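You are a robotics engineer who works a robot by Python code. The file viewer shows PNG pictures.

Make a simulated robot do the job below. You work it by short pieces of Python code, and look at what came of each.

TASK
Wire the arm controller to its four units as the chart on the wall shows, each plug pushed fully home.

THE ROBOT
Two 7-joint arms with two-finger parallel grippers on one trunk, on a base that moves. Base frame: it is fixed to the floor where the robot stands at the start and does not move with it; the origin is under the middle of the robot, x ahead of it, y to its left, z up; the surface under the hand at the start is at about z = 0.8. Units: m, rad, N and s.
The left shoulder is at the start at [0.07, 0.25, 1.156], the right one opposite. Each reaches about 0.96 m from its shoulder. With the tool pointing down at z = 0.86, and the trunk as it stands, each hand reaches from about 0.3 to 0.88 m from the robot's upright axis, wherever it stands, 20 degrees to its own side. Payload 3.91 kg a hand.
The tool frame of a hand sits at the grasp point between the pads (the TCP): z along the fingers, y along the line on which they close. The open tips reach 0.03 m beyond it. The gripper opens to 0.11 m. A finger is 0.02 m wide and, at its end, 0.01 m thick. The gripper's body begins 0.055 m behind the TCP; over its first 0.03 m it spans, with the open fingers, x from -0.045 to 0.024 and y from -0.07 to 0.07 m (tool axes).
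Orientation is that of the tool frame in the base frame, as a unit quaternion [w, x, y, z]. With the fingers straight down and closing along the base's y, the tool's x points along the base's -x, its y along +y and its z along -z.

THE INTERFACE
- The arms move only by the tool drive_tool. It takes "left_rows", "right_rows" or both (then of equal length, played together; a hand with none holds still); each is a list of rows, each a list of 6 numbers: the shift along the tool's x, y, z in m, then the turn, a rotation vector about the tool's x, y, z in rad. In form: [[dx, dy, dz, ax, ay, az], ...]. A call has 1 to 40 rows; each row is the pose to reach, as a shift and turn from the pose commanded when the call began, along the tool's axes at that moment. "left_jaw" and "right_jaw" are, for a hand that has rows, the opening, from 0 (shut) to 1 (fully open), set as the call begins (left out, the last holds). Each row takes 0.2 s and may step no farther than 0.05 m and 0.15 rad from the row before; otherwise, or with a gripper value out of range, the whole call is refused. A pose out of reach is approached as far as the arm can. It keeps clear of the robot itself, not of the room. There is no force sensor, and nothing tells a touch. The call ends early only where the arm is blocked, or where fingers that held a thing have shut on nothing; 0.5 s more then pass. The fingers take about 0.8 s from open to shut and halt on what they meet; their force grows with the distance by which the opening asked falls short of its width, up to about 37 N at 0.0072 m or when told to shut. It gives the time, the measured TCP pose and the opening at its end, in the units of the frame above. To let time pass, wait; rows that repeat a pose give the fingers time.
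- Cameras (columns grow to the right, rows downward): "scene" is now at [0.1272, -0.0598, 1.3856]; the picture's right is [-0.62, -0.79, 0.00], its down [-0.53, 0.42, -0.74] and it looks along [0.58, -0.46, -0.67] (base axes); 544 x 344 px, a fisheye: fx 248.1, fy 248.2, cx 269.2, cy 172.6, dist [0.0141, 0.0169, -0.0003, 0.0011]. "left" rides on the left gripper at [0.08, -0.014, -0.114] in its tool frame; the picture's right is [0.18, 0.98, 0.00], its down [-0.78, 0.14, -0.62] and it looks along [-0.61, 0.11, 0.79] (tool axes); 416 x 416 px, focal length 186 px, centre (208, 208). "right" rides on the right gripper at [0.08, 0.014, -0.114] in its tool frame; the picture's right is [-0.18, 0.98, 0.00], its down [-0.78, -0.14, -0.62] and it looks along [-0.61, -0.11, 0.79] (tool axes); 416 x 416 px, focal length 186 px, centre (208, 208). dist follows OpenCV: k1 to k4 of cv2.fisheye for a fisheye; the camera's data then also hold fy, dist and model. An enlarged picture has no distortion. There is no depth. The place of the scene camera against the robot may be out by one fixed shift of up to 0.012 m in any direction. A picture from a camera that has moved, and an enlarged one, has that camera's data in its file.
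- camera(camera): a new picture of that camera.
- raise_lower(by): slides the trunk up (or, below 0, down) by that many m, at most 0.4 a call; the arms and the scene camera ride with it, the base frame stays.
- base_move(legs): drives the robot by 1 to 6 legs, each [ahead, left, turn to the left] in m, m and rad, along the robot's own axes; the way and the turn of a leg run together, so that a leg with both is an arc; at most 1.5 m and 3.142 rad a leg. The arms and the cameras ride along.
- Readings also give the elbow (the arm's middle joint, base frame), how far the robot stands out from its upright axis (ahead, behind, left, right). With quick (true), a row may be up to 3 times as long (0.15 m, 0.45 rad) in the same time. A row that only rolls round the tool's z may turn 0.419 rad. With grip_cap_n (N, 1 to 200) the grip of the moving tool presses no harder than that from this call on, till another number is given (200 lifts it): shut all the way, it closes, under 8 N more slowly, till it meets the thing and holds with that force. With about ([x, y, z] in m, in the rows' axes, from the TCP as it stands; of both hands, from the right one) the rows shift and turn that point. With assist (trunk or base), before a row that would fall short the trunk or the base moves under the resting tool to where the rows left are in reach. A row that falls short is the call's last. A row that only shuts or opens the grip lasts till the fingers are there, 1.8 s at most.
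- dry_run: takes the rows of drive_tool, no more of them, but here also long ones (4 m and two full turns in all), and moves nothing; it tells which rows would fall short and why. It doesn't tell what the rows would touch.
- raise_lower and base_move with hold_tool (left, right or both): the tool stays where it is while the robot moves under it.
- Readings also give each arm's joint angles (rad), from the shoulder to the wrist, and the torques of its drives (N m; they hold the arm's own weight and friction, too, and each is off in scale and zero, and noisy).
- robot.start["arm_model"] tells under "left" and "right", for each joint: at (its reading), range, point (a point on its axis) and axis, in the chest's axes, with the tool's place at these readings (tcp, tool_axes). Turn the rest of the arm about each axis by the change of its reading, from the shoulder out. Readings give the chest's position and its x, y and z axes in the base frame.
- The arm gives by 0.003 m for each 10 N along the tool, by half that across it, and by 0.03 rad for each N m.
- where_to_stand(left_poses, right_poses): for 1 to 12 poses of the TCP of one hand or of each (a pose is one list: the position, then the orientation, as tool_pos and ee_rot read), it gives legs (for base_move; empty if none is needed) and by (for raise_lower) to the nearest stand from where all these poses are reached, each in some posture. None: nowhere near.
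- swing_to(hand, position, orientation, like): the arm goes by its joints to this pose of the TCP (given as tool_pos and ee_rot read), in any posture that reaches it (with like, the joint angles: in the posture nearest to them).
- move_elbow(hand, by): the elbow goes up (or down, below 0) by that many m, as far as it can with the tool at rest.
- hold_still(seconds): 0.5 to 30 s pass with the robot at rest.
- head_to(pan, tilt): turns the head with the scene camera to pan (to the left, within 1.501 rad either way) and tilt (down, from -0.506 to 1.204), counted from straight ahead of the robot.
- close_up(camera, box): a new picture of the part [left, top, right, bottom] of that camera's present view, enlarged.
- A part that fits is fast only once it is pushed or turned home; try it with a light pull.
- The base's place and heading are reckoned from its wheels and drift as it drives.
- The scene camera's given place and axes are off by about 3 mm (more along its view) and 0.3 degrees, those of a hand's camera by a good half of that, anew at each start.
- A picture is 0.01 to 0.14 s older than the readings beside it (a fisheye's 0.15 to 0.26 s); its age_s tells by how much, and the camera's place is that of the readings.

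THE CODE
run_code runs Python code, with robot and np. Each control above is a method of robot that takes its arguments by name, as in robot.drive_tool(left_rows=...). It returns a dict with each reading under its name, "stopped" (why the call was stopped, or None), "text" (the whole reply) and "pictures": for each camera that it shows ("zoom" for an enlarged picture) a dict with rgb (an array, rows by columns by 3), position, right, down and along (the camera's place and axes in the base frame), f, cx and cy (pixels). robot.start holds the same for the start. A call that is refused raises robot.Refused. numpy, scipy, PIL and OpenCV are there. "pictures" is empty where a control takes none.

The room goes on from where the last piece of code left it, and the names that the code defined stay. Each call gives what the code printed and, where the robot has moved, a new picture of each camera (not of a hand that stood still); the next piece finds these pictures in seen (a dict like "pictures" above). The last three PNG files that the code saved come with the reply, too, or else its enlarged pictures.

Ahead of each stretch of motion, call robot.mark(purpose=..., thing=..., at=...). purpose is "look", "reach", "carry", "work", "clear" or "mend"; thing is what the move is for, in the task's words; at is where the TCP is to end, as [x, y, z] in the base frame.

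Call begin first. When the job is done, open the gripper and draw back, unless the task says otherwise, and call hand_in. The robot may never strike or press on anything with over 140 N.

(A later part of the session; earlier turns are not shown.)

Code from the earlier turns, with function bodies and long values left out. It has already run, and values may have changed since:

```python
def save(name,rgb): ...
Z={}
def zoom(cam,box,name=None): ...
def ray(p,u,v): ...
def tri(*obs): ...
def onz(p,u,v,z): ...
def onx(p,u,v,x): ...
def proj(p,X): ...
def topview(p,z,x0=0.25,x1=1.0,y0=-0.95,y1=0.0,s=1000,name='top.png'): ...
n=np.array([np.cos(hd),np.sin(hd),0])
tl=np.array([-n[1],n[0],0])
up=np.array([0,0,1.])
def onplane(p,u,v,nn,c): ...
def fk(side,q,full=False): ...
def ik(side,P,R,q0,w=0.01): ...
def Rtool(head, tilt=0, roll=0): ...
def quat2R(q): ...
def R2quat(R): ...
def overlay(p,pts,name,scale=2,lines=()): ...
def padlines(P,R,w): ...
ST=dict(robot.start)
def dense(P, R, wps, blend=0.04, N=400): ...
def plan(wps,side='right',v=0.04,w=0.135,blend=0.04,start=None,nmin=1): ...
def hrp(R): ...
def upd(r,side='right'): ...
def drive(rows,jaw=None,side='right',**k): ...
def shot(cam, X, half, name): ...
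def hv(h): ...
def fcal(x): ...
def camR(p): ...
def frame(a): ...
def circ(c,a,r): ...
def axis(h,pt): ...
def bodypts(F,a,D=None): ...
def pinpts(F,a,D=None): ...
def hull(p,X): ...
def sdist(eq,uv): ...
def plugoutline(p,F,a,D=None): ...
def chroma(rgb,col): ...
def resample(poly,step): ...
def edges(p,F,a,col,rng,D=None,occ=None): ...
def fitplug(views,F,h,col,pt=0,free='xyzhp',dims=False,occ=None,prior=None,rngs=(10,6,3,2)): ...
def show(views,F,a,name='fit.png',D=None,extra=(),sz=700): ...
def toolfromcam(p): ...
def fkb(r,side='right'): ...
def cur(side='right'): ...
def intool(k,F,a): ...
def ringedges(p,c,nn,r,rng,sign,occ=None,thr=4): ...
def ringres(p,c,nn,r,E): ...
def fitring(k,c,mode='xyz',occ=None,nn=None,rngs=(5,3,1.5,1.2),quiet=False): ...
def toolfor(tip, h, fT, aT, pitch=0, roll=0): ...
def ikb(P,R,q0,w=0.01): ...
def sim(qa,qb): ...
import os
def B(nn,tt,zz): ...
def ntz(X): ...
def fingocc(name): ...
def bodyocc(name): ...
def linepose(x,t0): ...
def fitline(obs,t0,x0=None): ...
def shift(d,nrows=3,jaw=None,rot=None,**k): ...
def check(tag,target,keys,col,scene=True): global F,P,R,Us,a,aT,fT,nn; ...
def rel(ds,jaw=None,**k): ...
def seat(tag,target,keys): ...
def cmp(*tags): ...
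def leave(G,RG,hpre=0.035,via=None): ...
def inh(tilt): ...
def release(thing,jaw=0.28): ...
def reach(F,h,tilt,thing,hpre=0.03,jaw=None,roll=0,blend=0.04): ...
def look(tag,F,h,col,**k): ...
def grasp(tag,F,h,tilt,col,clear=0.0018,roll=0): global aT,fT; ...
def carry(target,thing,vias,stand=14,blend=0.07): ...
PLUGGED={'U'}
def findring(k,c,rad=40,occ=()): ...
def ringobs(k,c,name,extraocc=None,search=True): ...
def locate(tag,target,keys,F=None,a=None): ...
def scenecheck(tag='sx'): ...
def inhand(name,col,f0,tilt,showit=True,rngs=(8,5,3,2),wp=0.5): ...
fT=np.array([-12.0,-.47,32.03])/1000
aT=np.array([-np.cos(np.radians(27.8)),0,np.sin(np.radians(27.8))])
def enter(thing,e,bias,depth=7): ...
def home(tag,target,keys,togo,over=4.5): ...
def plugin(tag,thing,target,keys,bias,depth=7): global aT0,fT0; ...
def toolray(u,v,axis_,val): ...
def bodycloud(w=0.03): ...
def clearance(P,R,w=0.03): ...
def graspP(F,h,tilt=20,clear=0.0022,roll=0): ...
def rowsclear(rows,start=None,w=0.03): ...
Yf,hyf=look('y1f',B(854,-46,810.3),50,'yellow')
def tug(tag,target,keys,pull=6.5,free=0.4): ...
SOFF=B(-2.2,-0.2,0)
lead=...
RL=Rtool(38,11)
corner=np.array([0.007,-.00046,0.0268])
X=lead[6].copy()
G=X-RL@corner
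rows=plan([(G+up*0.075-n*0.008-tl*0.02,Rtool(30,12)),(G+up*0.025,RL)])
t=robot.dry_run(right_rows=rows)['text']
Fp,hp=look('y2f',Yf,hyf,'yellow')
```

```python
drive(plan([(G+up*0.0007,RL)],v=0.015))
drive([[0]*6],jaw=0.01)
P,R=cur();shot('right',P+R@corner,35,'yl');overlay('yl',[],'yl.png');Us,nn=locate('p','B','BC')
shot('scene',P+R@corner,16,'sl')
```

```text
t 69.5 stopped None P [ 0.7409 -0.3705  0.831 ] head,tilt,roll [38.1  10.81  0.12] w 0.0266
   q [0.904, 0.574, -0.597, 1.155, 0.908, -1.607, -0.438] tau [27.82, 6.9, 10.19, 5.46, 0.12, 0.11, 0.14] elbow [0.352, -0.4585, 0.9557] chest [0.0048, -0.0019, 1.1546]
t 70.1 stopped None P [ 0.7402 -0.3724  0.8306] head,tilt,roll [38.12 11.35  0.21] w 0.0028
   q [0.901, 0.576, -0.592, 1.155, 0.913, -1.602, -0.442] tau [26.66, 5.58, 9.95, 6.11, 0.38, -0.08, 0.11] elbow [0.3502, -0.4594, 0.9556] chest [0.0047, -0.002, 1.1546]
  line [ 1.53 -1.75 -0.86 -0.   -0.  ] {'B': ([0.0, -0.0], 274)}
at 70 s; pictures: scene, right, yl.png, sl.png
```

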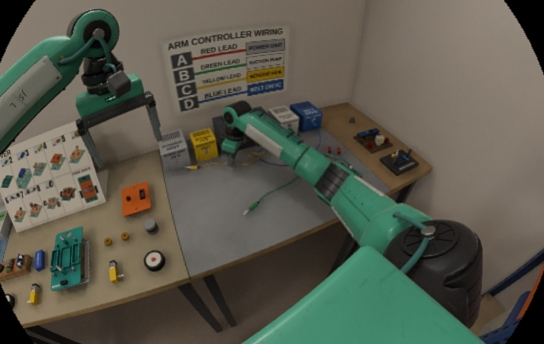

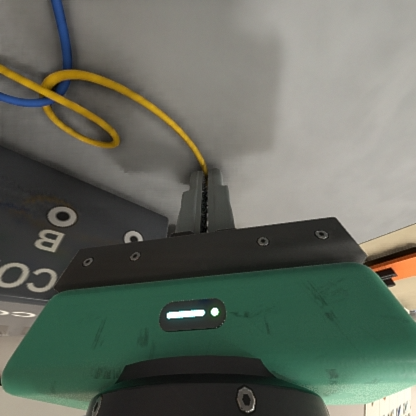

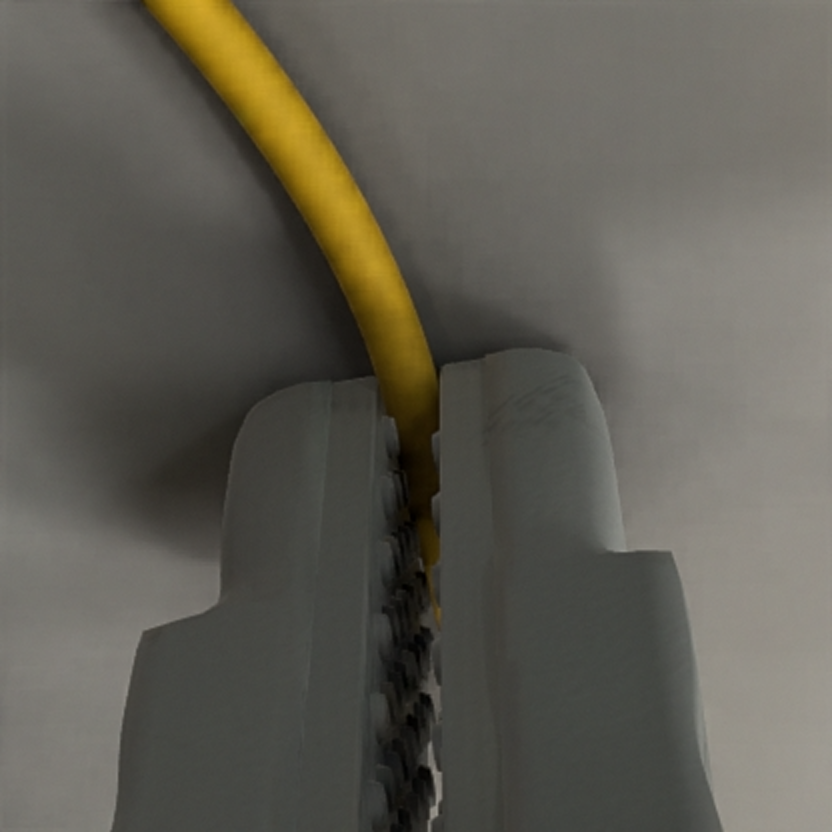

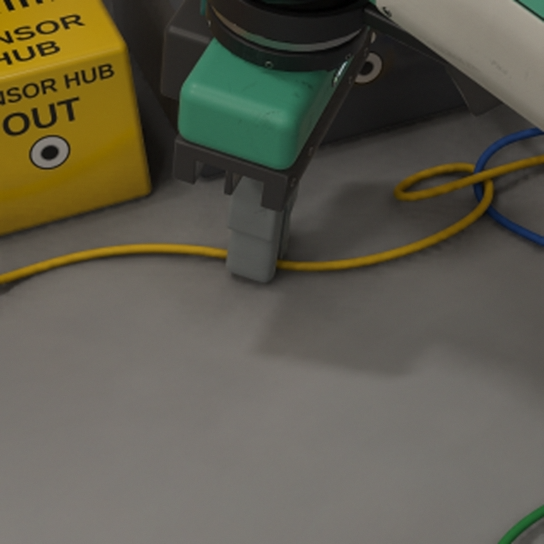

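```python
P,R=cur();Pe=P+B(-142,14,4)
robot.mark(purpose='work',thing='yellow lead: draw its second plug clear of the power unit',at=Pe.tolist())
drive(plan([(P+B(-12,1,6),R),(Pe,Rtool(30,12))],v=0.025,blend=0.01))
shot('scene',B(760,-150,812),45,'sY2');overlay('sY2',[],'sY2.png')
```

```text
t 72.1 stopped None P [ 0.6055 -0.3267  0.8361] head,tilt,roll [29.93 11.63 -0.1 ] w 0.0027
   q [0.599, 0.737, -0.517, 1.754, 0.929, -1.693, 0.007] tau [20.56, 8.66, 12.04, 5.54, 0.34, 0.01, 0.11] elbow [0.2553, -0.5127, 0.9132] chest [0.0049, -0.0013, 1.1565]
at 72 s; pictures: scene, right, sY2.png
```

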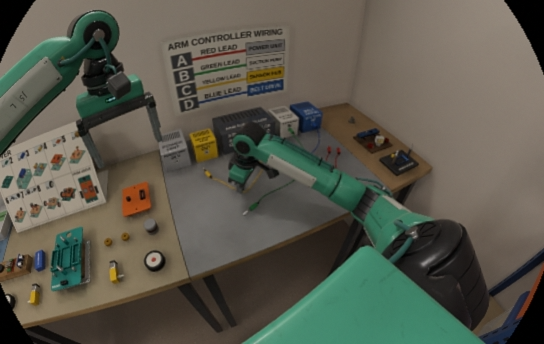

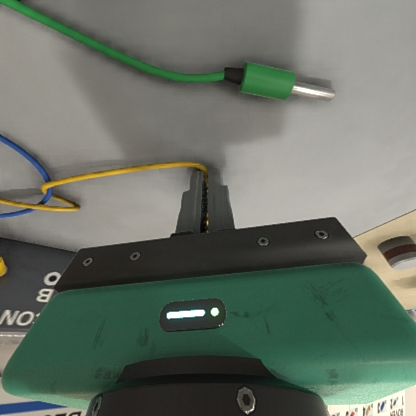

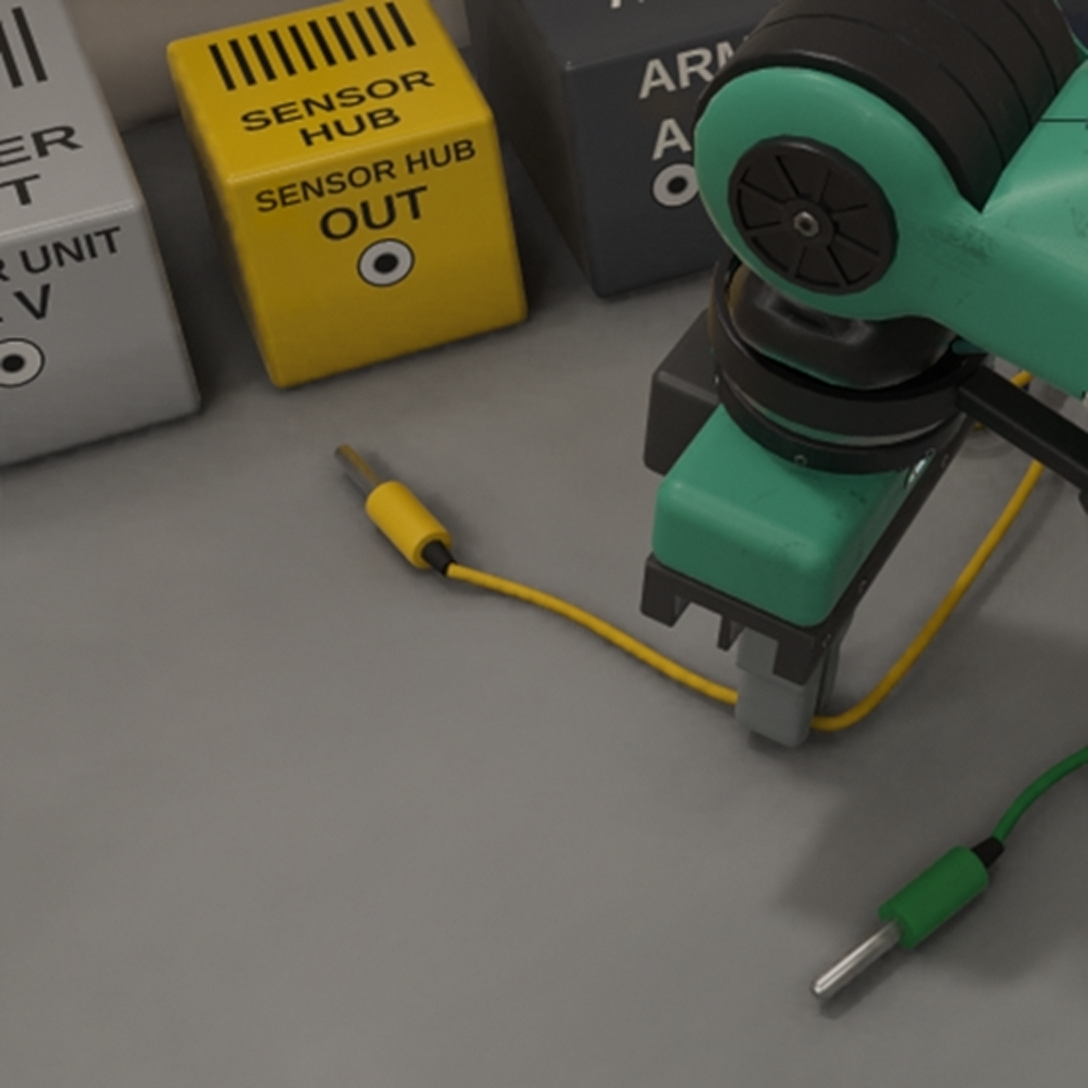

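```python
F0=onz('sY2',383/2,502/2,.8113);t0=onz('sY2',343/2,452/2,.8113);h0=np.degrees(np.arctan2(*(t0-F0)[[1,0]]))
Yf,hyf,_,_=fitplug(['sY2'],F0,h0,'yellow',free='xyh');Yf=Yf+SOFF;Yf[2]=.8103;print(ntz(Yf),hyf)
shot('right',[0.533,-0.31,0.811],60,'g2r');os.remove('g2r.png')
G,RG=graspP(Yf,hyf,20);print(clearance(G,RG));P,R=cur()
robot.mark(purpose='reach',thing='yellow lead, second plug',at=G.tolist())
rows=[[0]*6]*2+plan([(P+up*0.03,R),(G+up*0.028,RG)],v=0.035,blend=0.03)
drive(rows,jaw=0.3)
Fp,hp=look('y2a',Yf,hyf,'yellow');print(ntz(Fp))
```

```text
fit F [ 759.34 -277.49  811.3 ] head 0.73 pitch 0.0  med res 0.24 n [(54, 22)]
[ 799.0148 -108.1584  810.3   ] 0.7317142735983131
61.6
t 74.6 stopped None P [ 0.7359 -0.2784  0.8601] head,tilt,roll [ 0.62 20.39 -0.01] w 0.0328
   q [0.813, 0.466, -0.56, 1.438, 0.616, -1.618, 0.414] tau [26.51, 4.33, 10.16, 6.53, 0.05, 0.39, 0.04] elbow [0.3457, -0.421, 0.9197] chest [0.0054, -0.0009, 1.1565]
fit F [ 757.16 -277.43  810.3 ] head 1.96 pitch 0.0  med res 0.4 n [(0, 8)]
fit F [ 758.91 -280.65  807.42] head 8.98 pitch 0.0  med res 0.12 n [(0, 11)]
[ 801.4672 -111.1375  807.423 ]
at 75 s; pictures: scene, right, y2a.png
```

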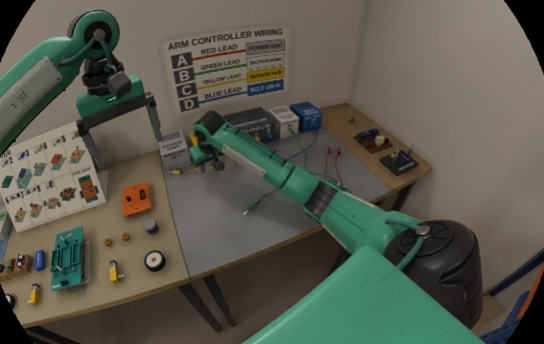

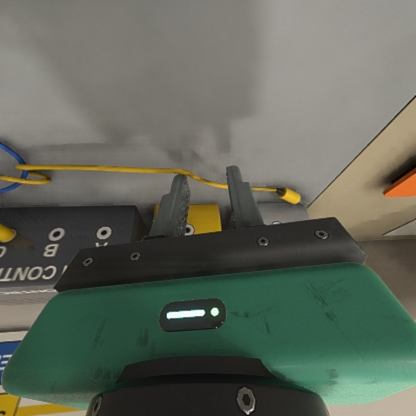

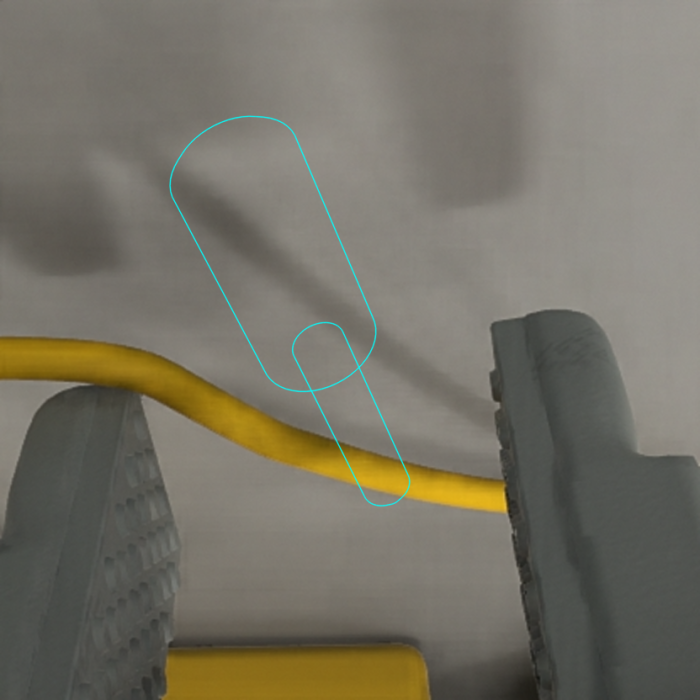

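```python
P,R=cur()
shot('scene',B(780,-70,812),45,'sY2');overlay('sY2',[],'sY2.png')
shot('left',B(790,-20,812),50,'lY');overlay('lY',[],'lY.png')
shot('right',P+R@np.array([.011,-.018,.027]),25,'yl');save('yl.png',np.clip(overlay('yl',[],None)*1.6,0,255))
```

```text
at 75 s; pictures: sY2.png, lY.png, yl.png
```

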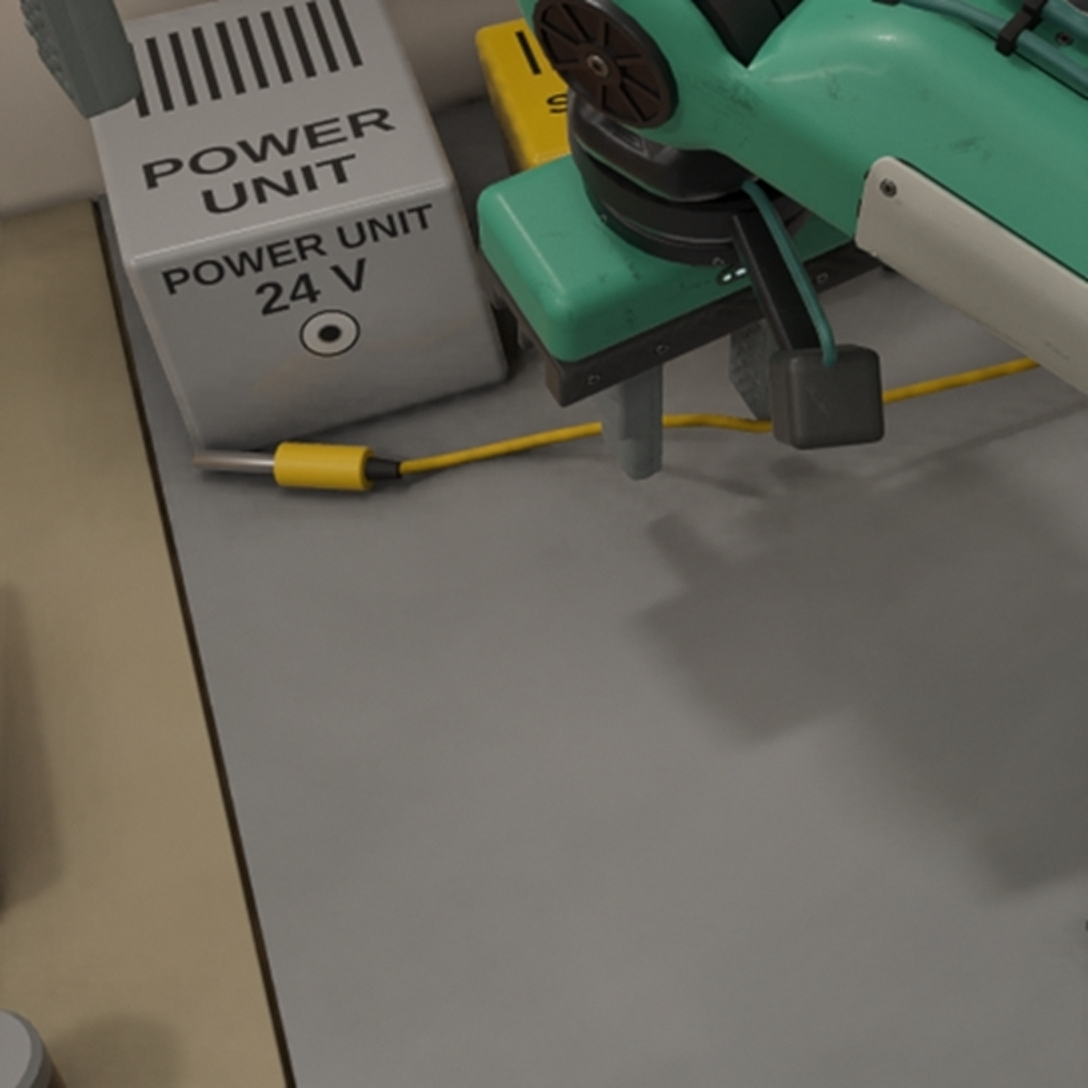

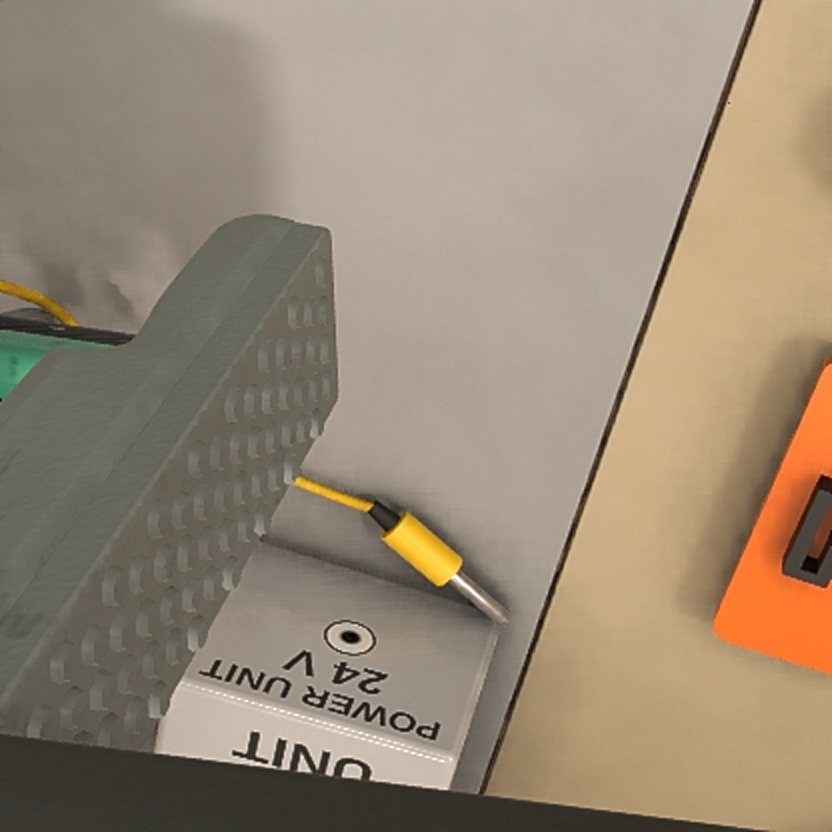

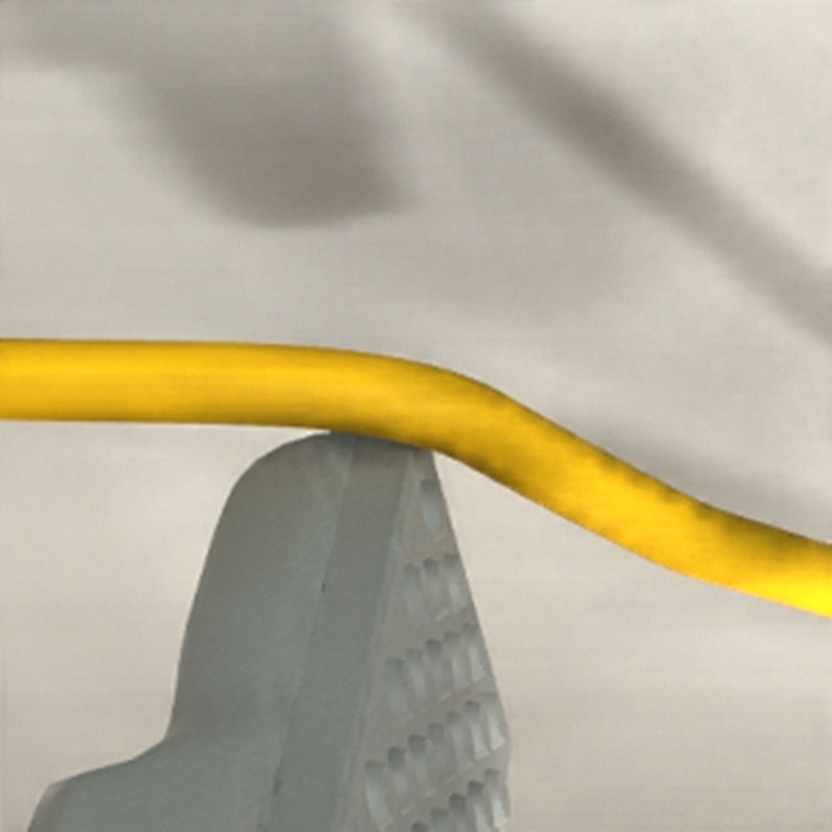

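```python
print('snag',ntz(P+R@np.array([.013,-.018,.027])))
RL=Rtool(45,11);X=B(790,-122,803.3);G=X-RL@corner;print(clearance(G,RL,0.033))
robot.mark(purpose='mend',thing='yellow lead caught on a fingertip: free it and pinch it again',at=G.tolist())
rows=plan([(G+up*0.032,RL)]);print(min(rowsclear(rows)))
drive(rows)
shot('right',X,70,'yl');overlay('yl',[X+up*.002],'yl.png')
shot('scene',B(780,-90,812),45,'sY2');overlay('sY2',[X+up*.002-SOFF],'sY2.png')
```

```text
snag [ 779.8145 -132.0391  829.8926]
21.2
40.4
t 77.3 stopped None P [ 0.7454 -0.2876  0.8644] head,tilt,roll [45.21 10.72  0.18] w 0.0327
   q [0.965, 0.485, -0.654, 1.208, 0.913, -1.677, -0.415] tau [29.1, 4.77, 10.35, 5.58, 0.27, 0.15, 0.01] elbow [0.3762, -0.4262, 0.9684] chest [0.0054, -0.0019, 1.1565]
at 77 s; pictures: scene, right, yl.png, sY2.png
```

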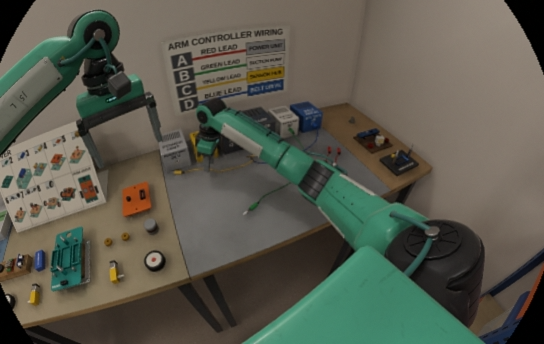

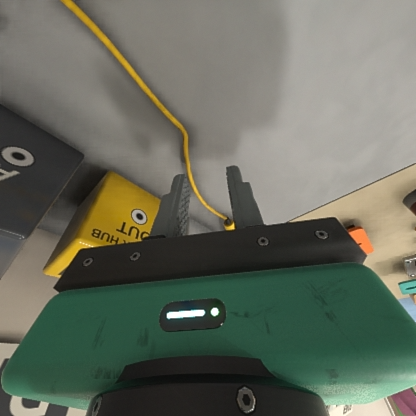

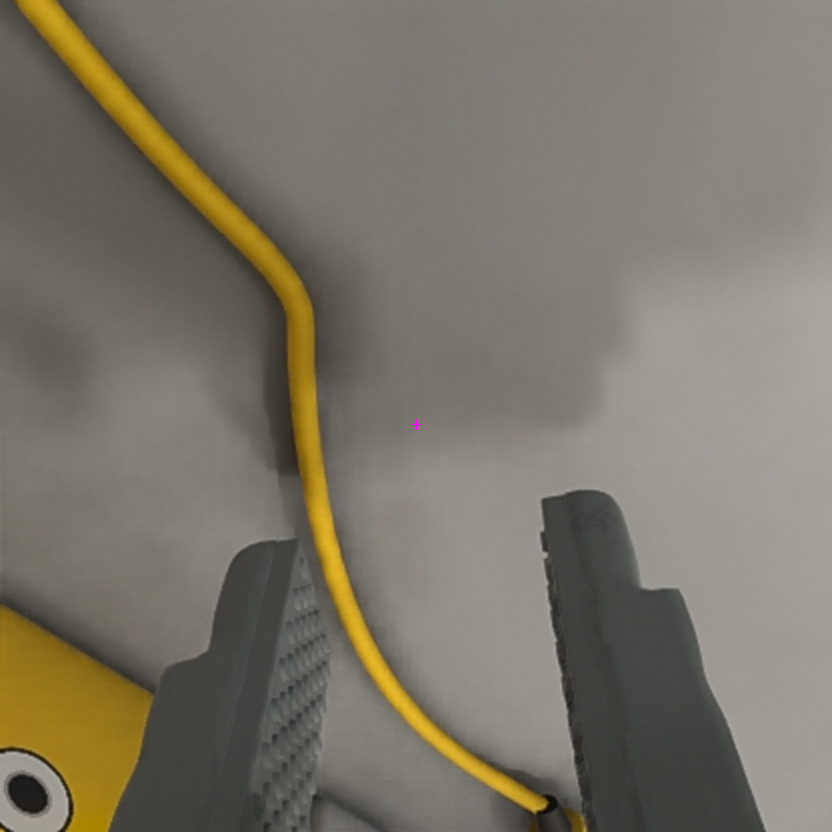

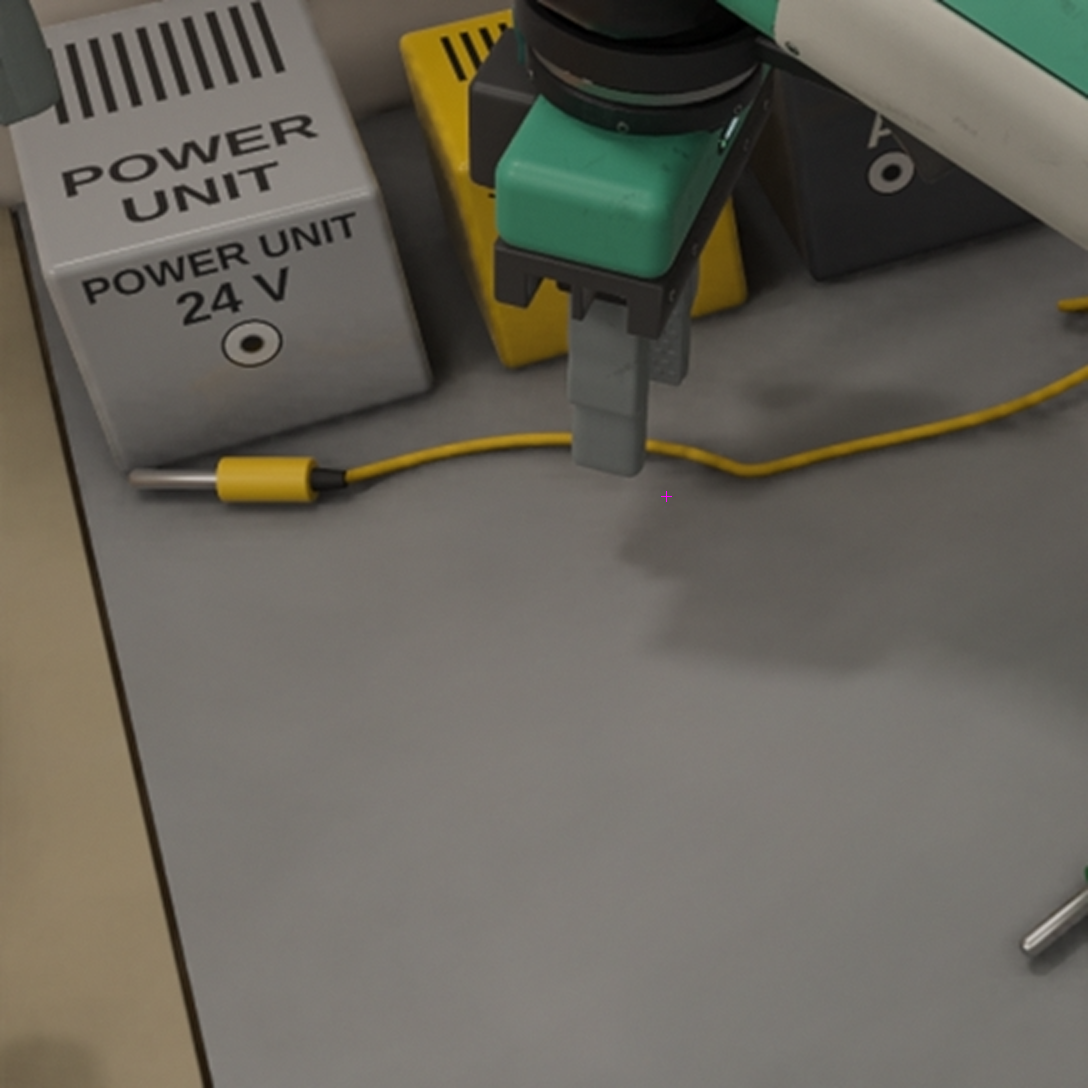

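```python
sc=np.array([(400,463),(450,449),(500,440),(570,439),(650,445),(690,452),(720,463),(750,470),(800,460),(900,436)])/2
ss=np.c_[np.interp(np.linspace(0,9,400),np.arange(10),sc[:,0]),np.interp(np.linspace(0,9,400),np.arange(10),sc[:,1])]
Zs=dict(Z['sY2']);Zs['position']=Zs['position']+SOFF
for uv in[(200,187),(298,298),(301,360),(304,420),(316,500),(335,580),(365,655)]:
    x,e_=min((tri(('yl',uv[0]/2,uv[1]/2),(Zs,*s_)) for s_ in ss),key=lambda r:r[1][0]);x0=onz('yl',uv[0]/2,uv[1]/2,.806)
    x1=x0.copy();x1[2]=.8033
    print(uv,ntz(x).round(1),ntz(x0).round(1),[clearance(x1-Rtool(hh,12)@corner,Rtool(hh,12),.033) for hh in(30,36,45)])
Us,nn=locate('p','S','AS')
```

```text
(200, 187) [ 785.4 -169.3  807.3] [ 785.9 -169.2  806. ] [np.float64(33.3), np.float64(30.0), np.float64(26.5)]
(298, 298) [ 786.9 -150.3  808.2] [ 787.8 -149.6  806. ] [np.float64(31.3), np.float64(28.8), np.float64(24.2)]
(301, 360) [ 794.4 -142.9  806.9] [ 794.8 -142.7  806. ] [np.float64(24.6), np.float64(21.3), np.float64(17.3)]
(304, 420) [ 801.1 -136.2  808.1] [ 802.1 -135.3  806. ] [np.float64(17.4), np.float64(14.0), np.float64(10.1)]
(316, 500) [ 810.5 -124.7  808.9] [ 812.1 -123.4  806. ] [np.float64(7.8), np.float64(4.7), np.float64(2.8)]
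(335, 580) [ 821.5 -109.9  807.7] [ 822.5 -109.   806. ] [np.float64(2.8), np.float64(1.1), np.float64(-0.6)]
(365, 655) [831.2 -92.6 807.4] [832.1 -91.7 806. ] [np.float64(-0.6), np.float64(-0.6), np.float64(-3.4)]
  line [ 1.09 -1.17 -0.16  0.09 -0.1 ] {'S': ([0.0, 0.0], 181), 'A': ([-0.0, -0.1], 185)}
at 77 s; pictures: 825_zoom.png, 828_zoom.png
```

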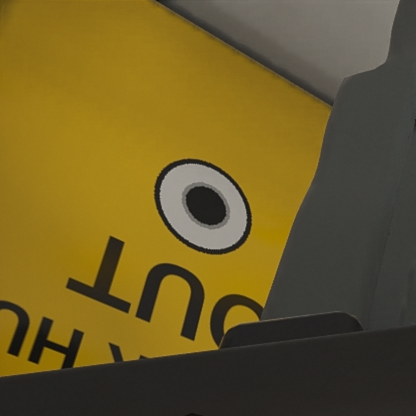

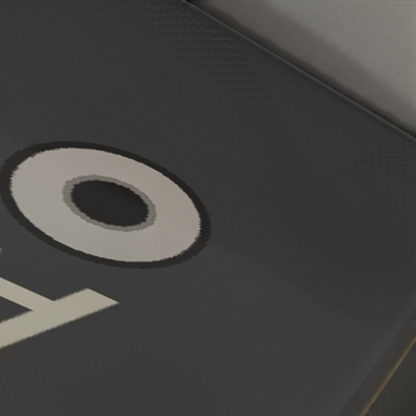

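```python
RL=Rtool(48,11);X=B(791,-146.5,803.7);G=X-RL@corner;print(clearance(G,RL,0.033))
drive(plan([(G+up*0.014,RL),(G,RL)],v=0.02,blend=0.01))
drive([[0]*6],jaw=0.01)
assert ST['right_gripper_width']>0.002
P,R=cur();Pe=P+B(-126,-36,3)
robot.mark(purpose='mend',thing='yellow lead: draw its second plug clear of the power unit',at=Pe.tolist())
drive(plan([(P+B(-12,-2,5),R),(Pe,Rtool(62,11))],v=0.025,blend=0.01))
shot('scene',B(760,-150,812),45,'sY2');overlay('sY2',[],'sY2.png')
```

```text
19.3
t 78.5 stopped None P [ 0.7426 -0.311   0.8314] head,tilt,roll [47.63 11.25 -0.06] w 0.0328
   q [0.922, 0.513, -0.651, 1.176, 0.922, -1.613, -0.51] tau [28.05, 4.66, 9.8, 5.2, 0.04, 0.18, 0.01] elbow [0.363, -0.4363, 0.9528] chest [0.0051, -0.0019, 1.1566]
t 79.3 stopped None P [ 0.7429 -0.3127  0.8304] head,tilt,roll [47.57 11.06 -0.14] w 0.0026
   q [0.922, 0.513, -0.651, 1.175, 0.922, -1.613, -0.511] tau [26.99, 5.19, 10.2, 6.03, 0.46, 0.03, 0.22] elbow [0.363, -0.4363, 0.9528] chest [0.0052, -0.0021, 1.1565]
t 81.1 stopped None P [ 0.6123 -0.3208  0.8333] head,tilt,roll [62.   11.14  0.15] w 0.0026
   q [0.672, 0.747, -0.586, 1.667, 1.066, -1.684, -0.553] tau [22.62, 8.82, 11.92, 5.05, 0.34, 0.04, 0.0] elbow [0.2697, -0.5132, 0.9284] chest [0.0053, -0.0021, 1.1559]
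at 81 s; pictures: scene, right, sY2.png
```

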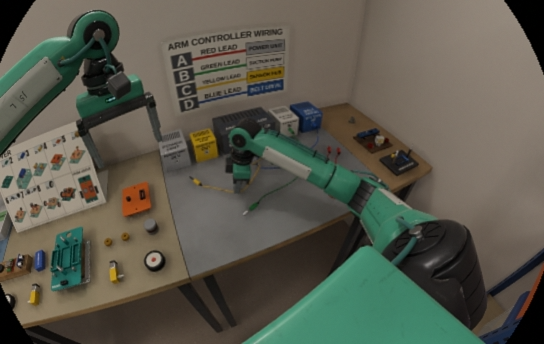

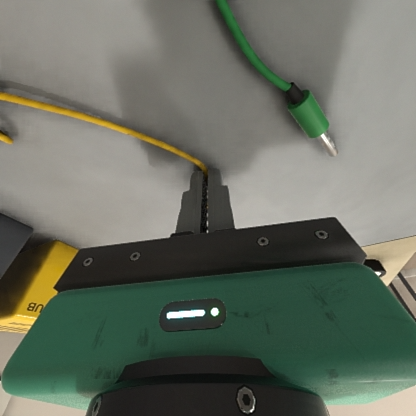

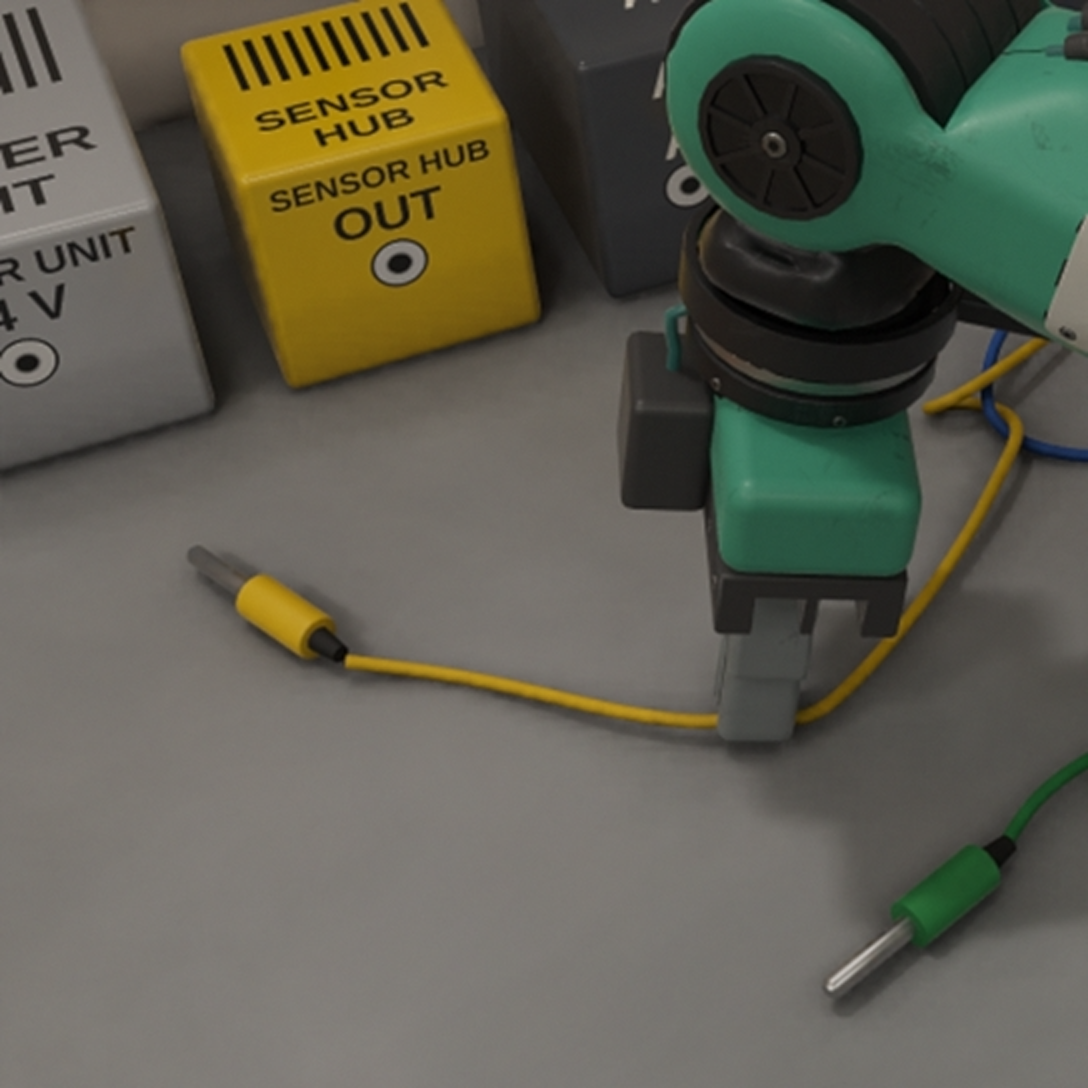

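```python
P,R=cur();Pc=P+B(22,12,48)
robot.mark(purpose='clear',thing='yellow lead',at=Pc.tolist())
drive([[0]*6]*3+plan([(Pc,Rtool(58,12))],v=0.025),jaw=0.4)
shot('scene',B(760,-150,812),45,'sY2');overlay('sY2',[],'sY2.png')
```

```text
t 83.2 stopped None P [ 0.6351 -0.3131  0.8824] head,tilt,roll [58.24 11.91  0.06] w 0.0437
   q [0.771, 0.709, -0.574, 1.639, 1.077, -1.761, -0.478] tau [23.74, 7.36, 11.2, 4.76, 0.18, -0.05, 0.16] elbow [0.2987, -0.502, 0.9454] chest [0.0056, -0.002, 1.1559]
at 83 s; pictures: scene, right, sY2.png
```

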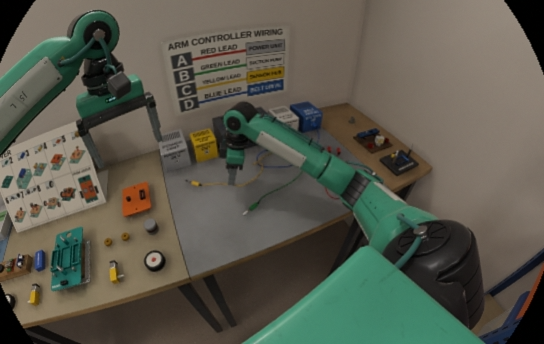

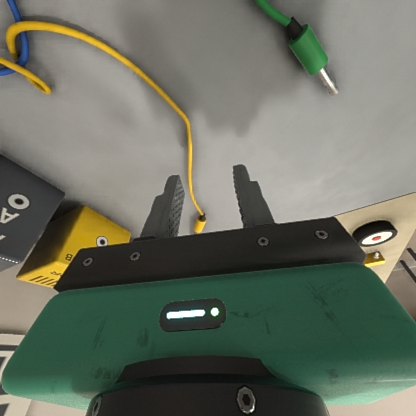

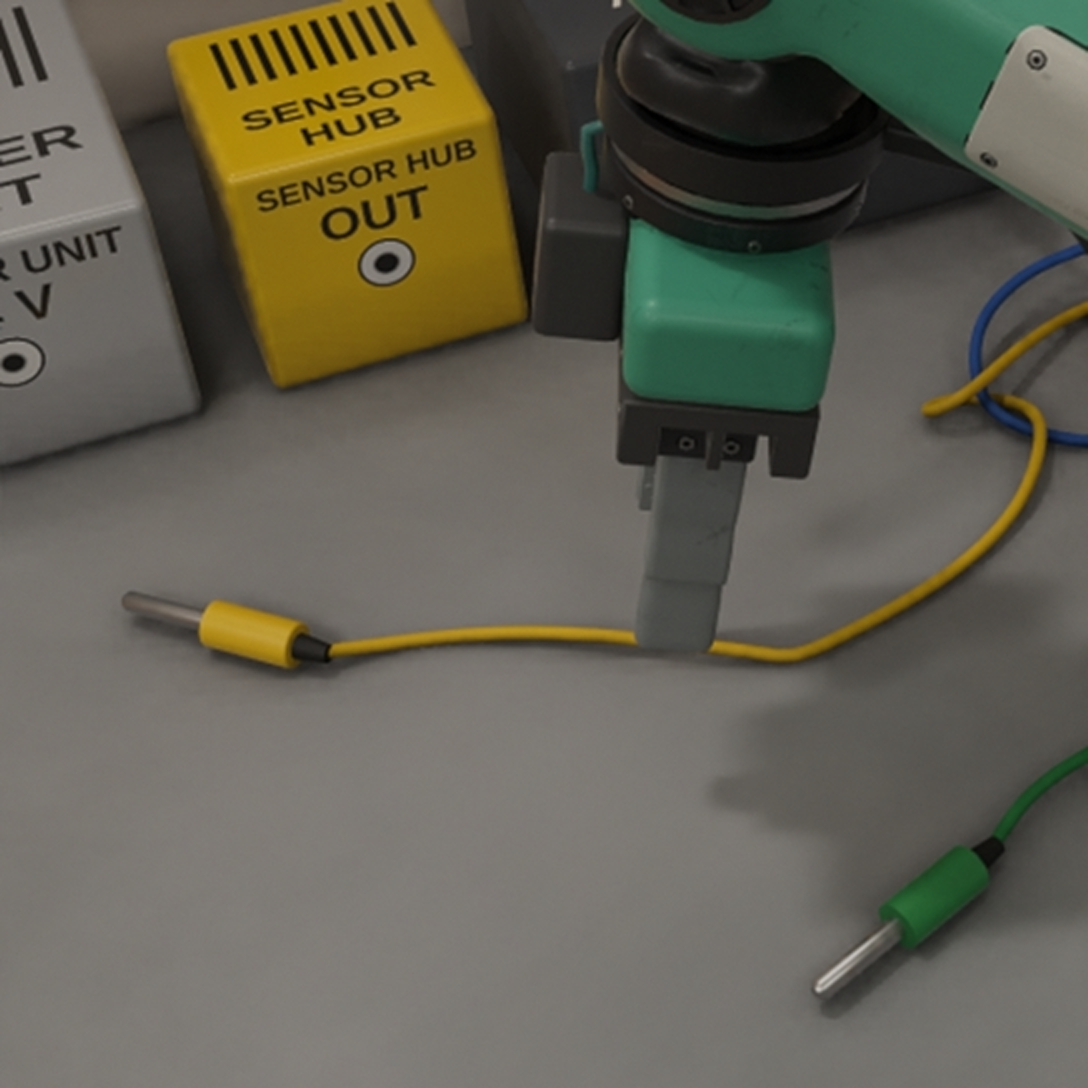

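```python
def fromscene(k,fuv,tuv,col,s=2):
    F0=onz(k,fuv[0]/s,fuv[1]/s,.8113);t0=onz(k,tuv[0]/s,tuv[1]/s,.8113);h0=np.degrees(np.arctan2(*(t0-F0)[[1,0]]))
    F,h,_,_=fitplug([k],F0,h0,col,free='xyh');F=F+SOFF;F[2]=.8103;print(ntz(F),h);return F,h
Yf,hyf=fromscene('sY2',(208,620),(125,600),'yellow')
G,RG=graspP(Yf,hyf,20);print(clearance(G,RG));assert clearance(G,RG)>12
robot.mark(purpose='reach',thing='yellow lead, second plug',at=G.tolist())
drive(plan([(G+up*0.028,RG)]),jaw=0.3)
Fp,hp=look('y2a',Yf,hyf,'yellow');print(ntz(Fp))
```

```text
fit F [ 742.94 -213.7   811.3 ] head 32.69 pitch 0.0  med res 0.3 n [(62, 30)]
[769.2973 -49.3783 810.3   ] 32.688391794114125
70.7
t 84.8 stopped None P [ 0.7221 -0.2236  0.8616] head,tilt,roll [32.81 19.99  0.11] w 0.0326
   q [0.827, 0.459, -0.604, 1.452, 0.815, -1.588, -0.063] tau [26.5, 4.59, 10.41, 5.38, 0.19, 0.33, -0.06] elbow [0.349, -0.4168, 0.9227] chest [0.0055, -0.0008, 1.1568]
fit F [ 741.8  -212.29  810.3 ] head 32.84 pitch 0.0  med res 0.23 n [(187, 83)]
fit F [ 741.82 -212.28  810.28] head 32.86 pitch 0.0  med res 0.24 n [(187, 82)]
[770.0964 -48.0289 810.277 ]
at 85 s; pictures: scene, right, y2a.png
```

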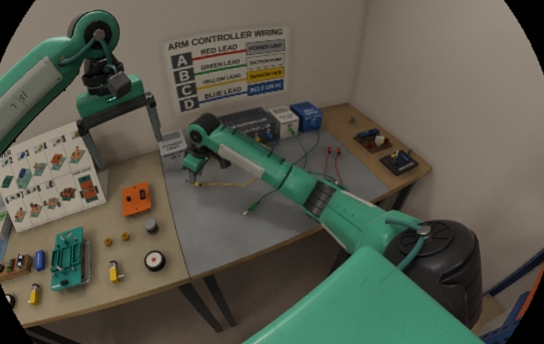

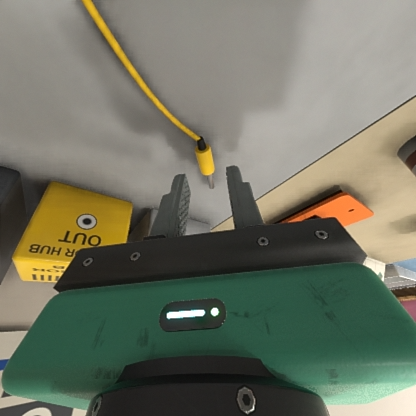

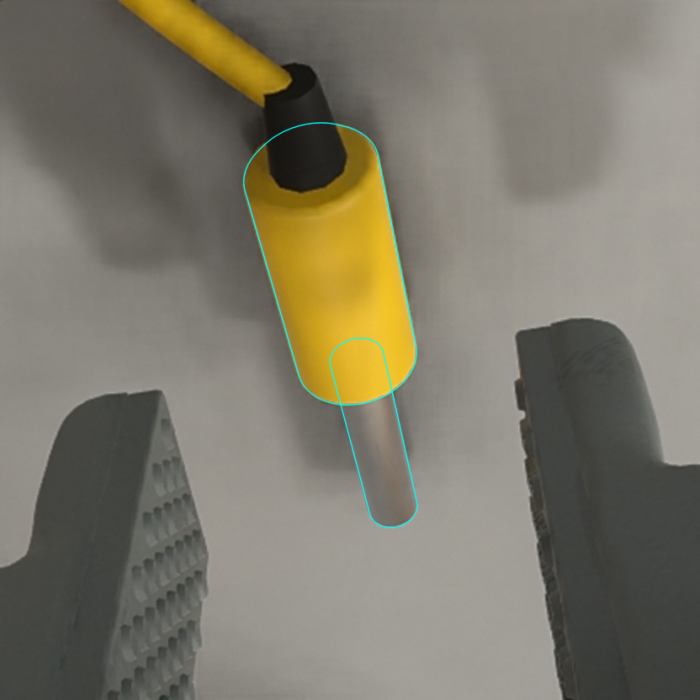

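```python
grasp('y2c',Fp,hp,20,'yellow')
assert 0.011<ST['right_gripper_width']<0.0145 and abs(fT[0]+.012)<.003 and abs(fT[2]-.029)<.003
fG,aG=fT.copy(),aT.copy()
carry('S','yellow lead, second plug, to the sensor hub',lambda P,Pe:[(P+B(6,-10,38),27)],blend=0.03)
e=check('q','S','PAB','yellow')
```

```text
t 85.8 stopped None P [ 0.7247 -0.224   0.8319] head,tilt,roll [32.84 19.98  0.14] w 0.0326
   q [0.799, 0.45, -0.614, 1.415, 0.798, -1.531, -0.086] tau [27.16, 3.54, 10.72, 5.87, 0.11, 0.38, 0.05] elbow [0.347, -0.4132, 0.9159] chest [0.0054, -0.0008, 1.1568]
t 86.4 stopped None P [ 0.7232 -0.2231  0.8311] head,tilt,roll [32.9  20.13 -0.31] w 0.0123
   q [0.798, 0.45, -0.616, 1.419, 0.791, -1.527, -0.084] tau [26.77, 4.53, 10.58, 6.52, 0.28, 0.24, 0.09] elbow [0.3459, -0.4146, 0.9112] chest [0.0054, -0.0009, 1.1568]
fit F [ 740.45 -212.69  808.74] head 32.95 pitch 0.24  med res 0.17 n [(59, 38)]
in tool F [-11.21  -0.47  27.94] tip [-39.42  -0.45  38.15] tilt 19.89 yaw 0.04
t 88.5 stopped None P [ 0.7621 -0.3042  0.8661] head,tilt,roll [-12.96  19.84   0.23] w 0.0123
   q [0.867, 0.431, -0.539, 1.319, 0.532, -1.635, 0.565] tau [29.06, 4.3, 9.76, 6.38, -0.08, 0.12, 0.08] elbow [0.3607, -0.4086, 0.9298] chest [0.0055, -0.001, 1.1563]
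fit F [ 781.81 -309.08  843.43] head -12.76 pitch -0.03  med res 0.16 n [(51, 40)]
in tool F [-11.44  -0.46  28.24] tip [-39.65  -0.36  38.44] tilt 19.87 yaw 0.2
  line [ 1.68  0.44 -0.37 -0.55  0.09] {'A': ([0.2, -0.0], 159), 'S': ([0.3, -0.2], 40), 'P': ([-0.1, -0.0], 126), 'B': ([-0.2, 0.1], 156)}
tip - socket [-11.24  -2.12   0.78] body front - socket [-41.24  -1.93   0.8 ] yaw 0.19 pitch -0.03
at 88 s; pictures: scene, right, y2c.png, check.png
```

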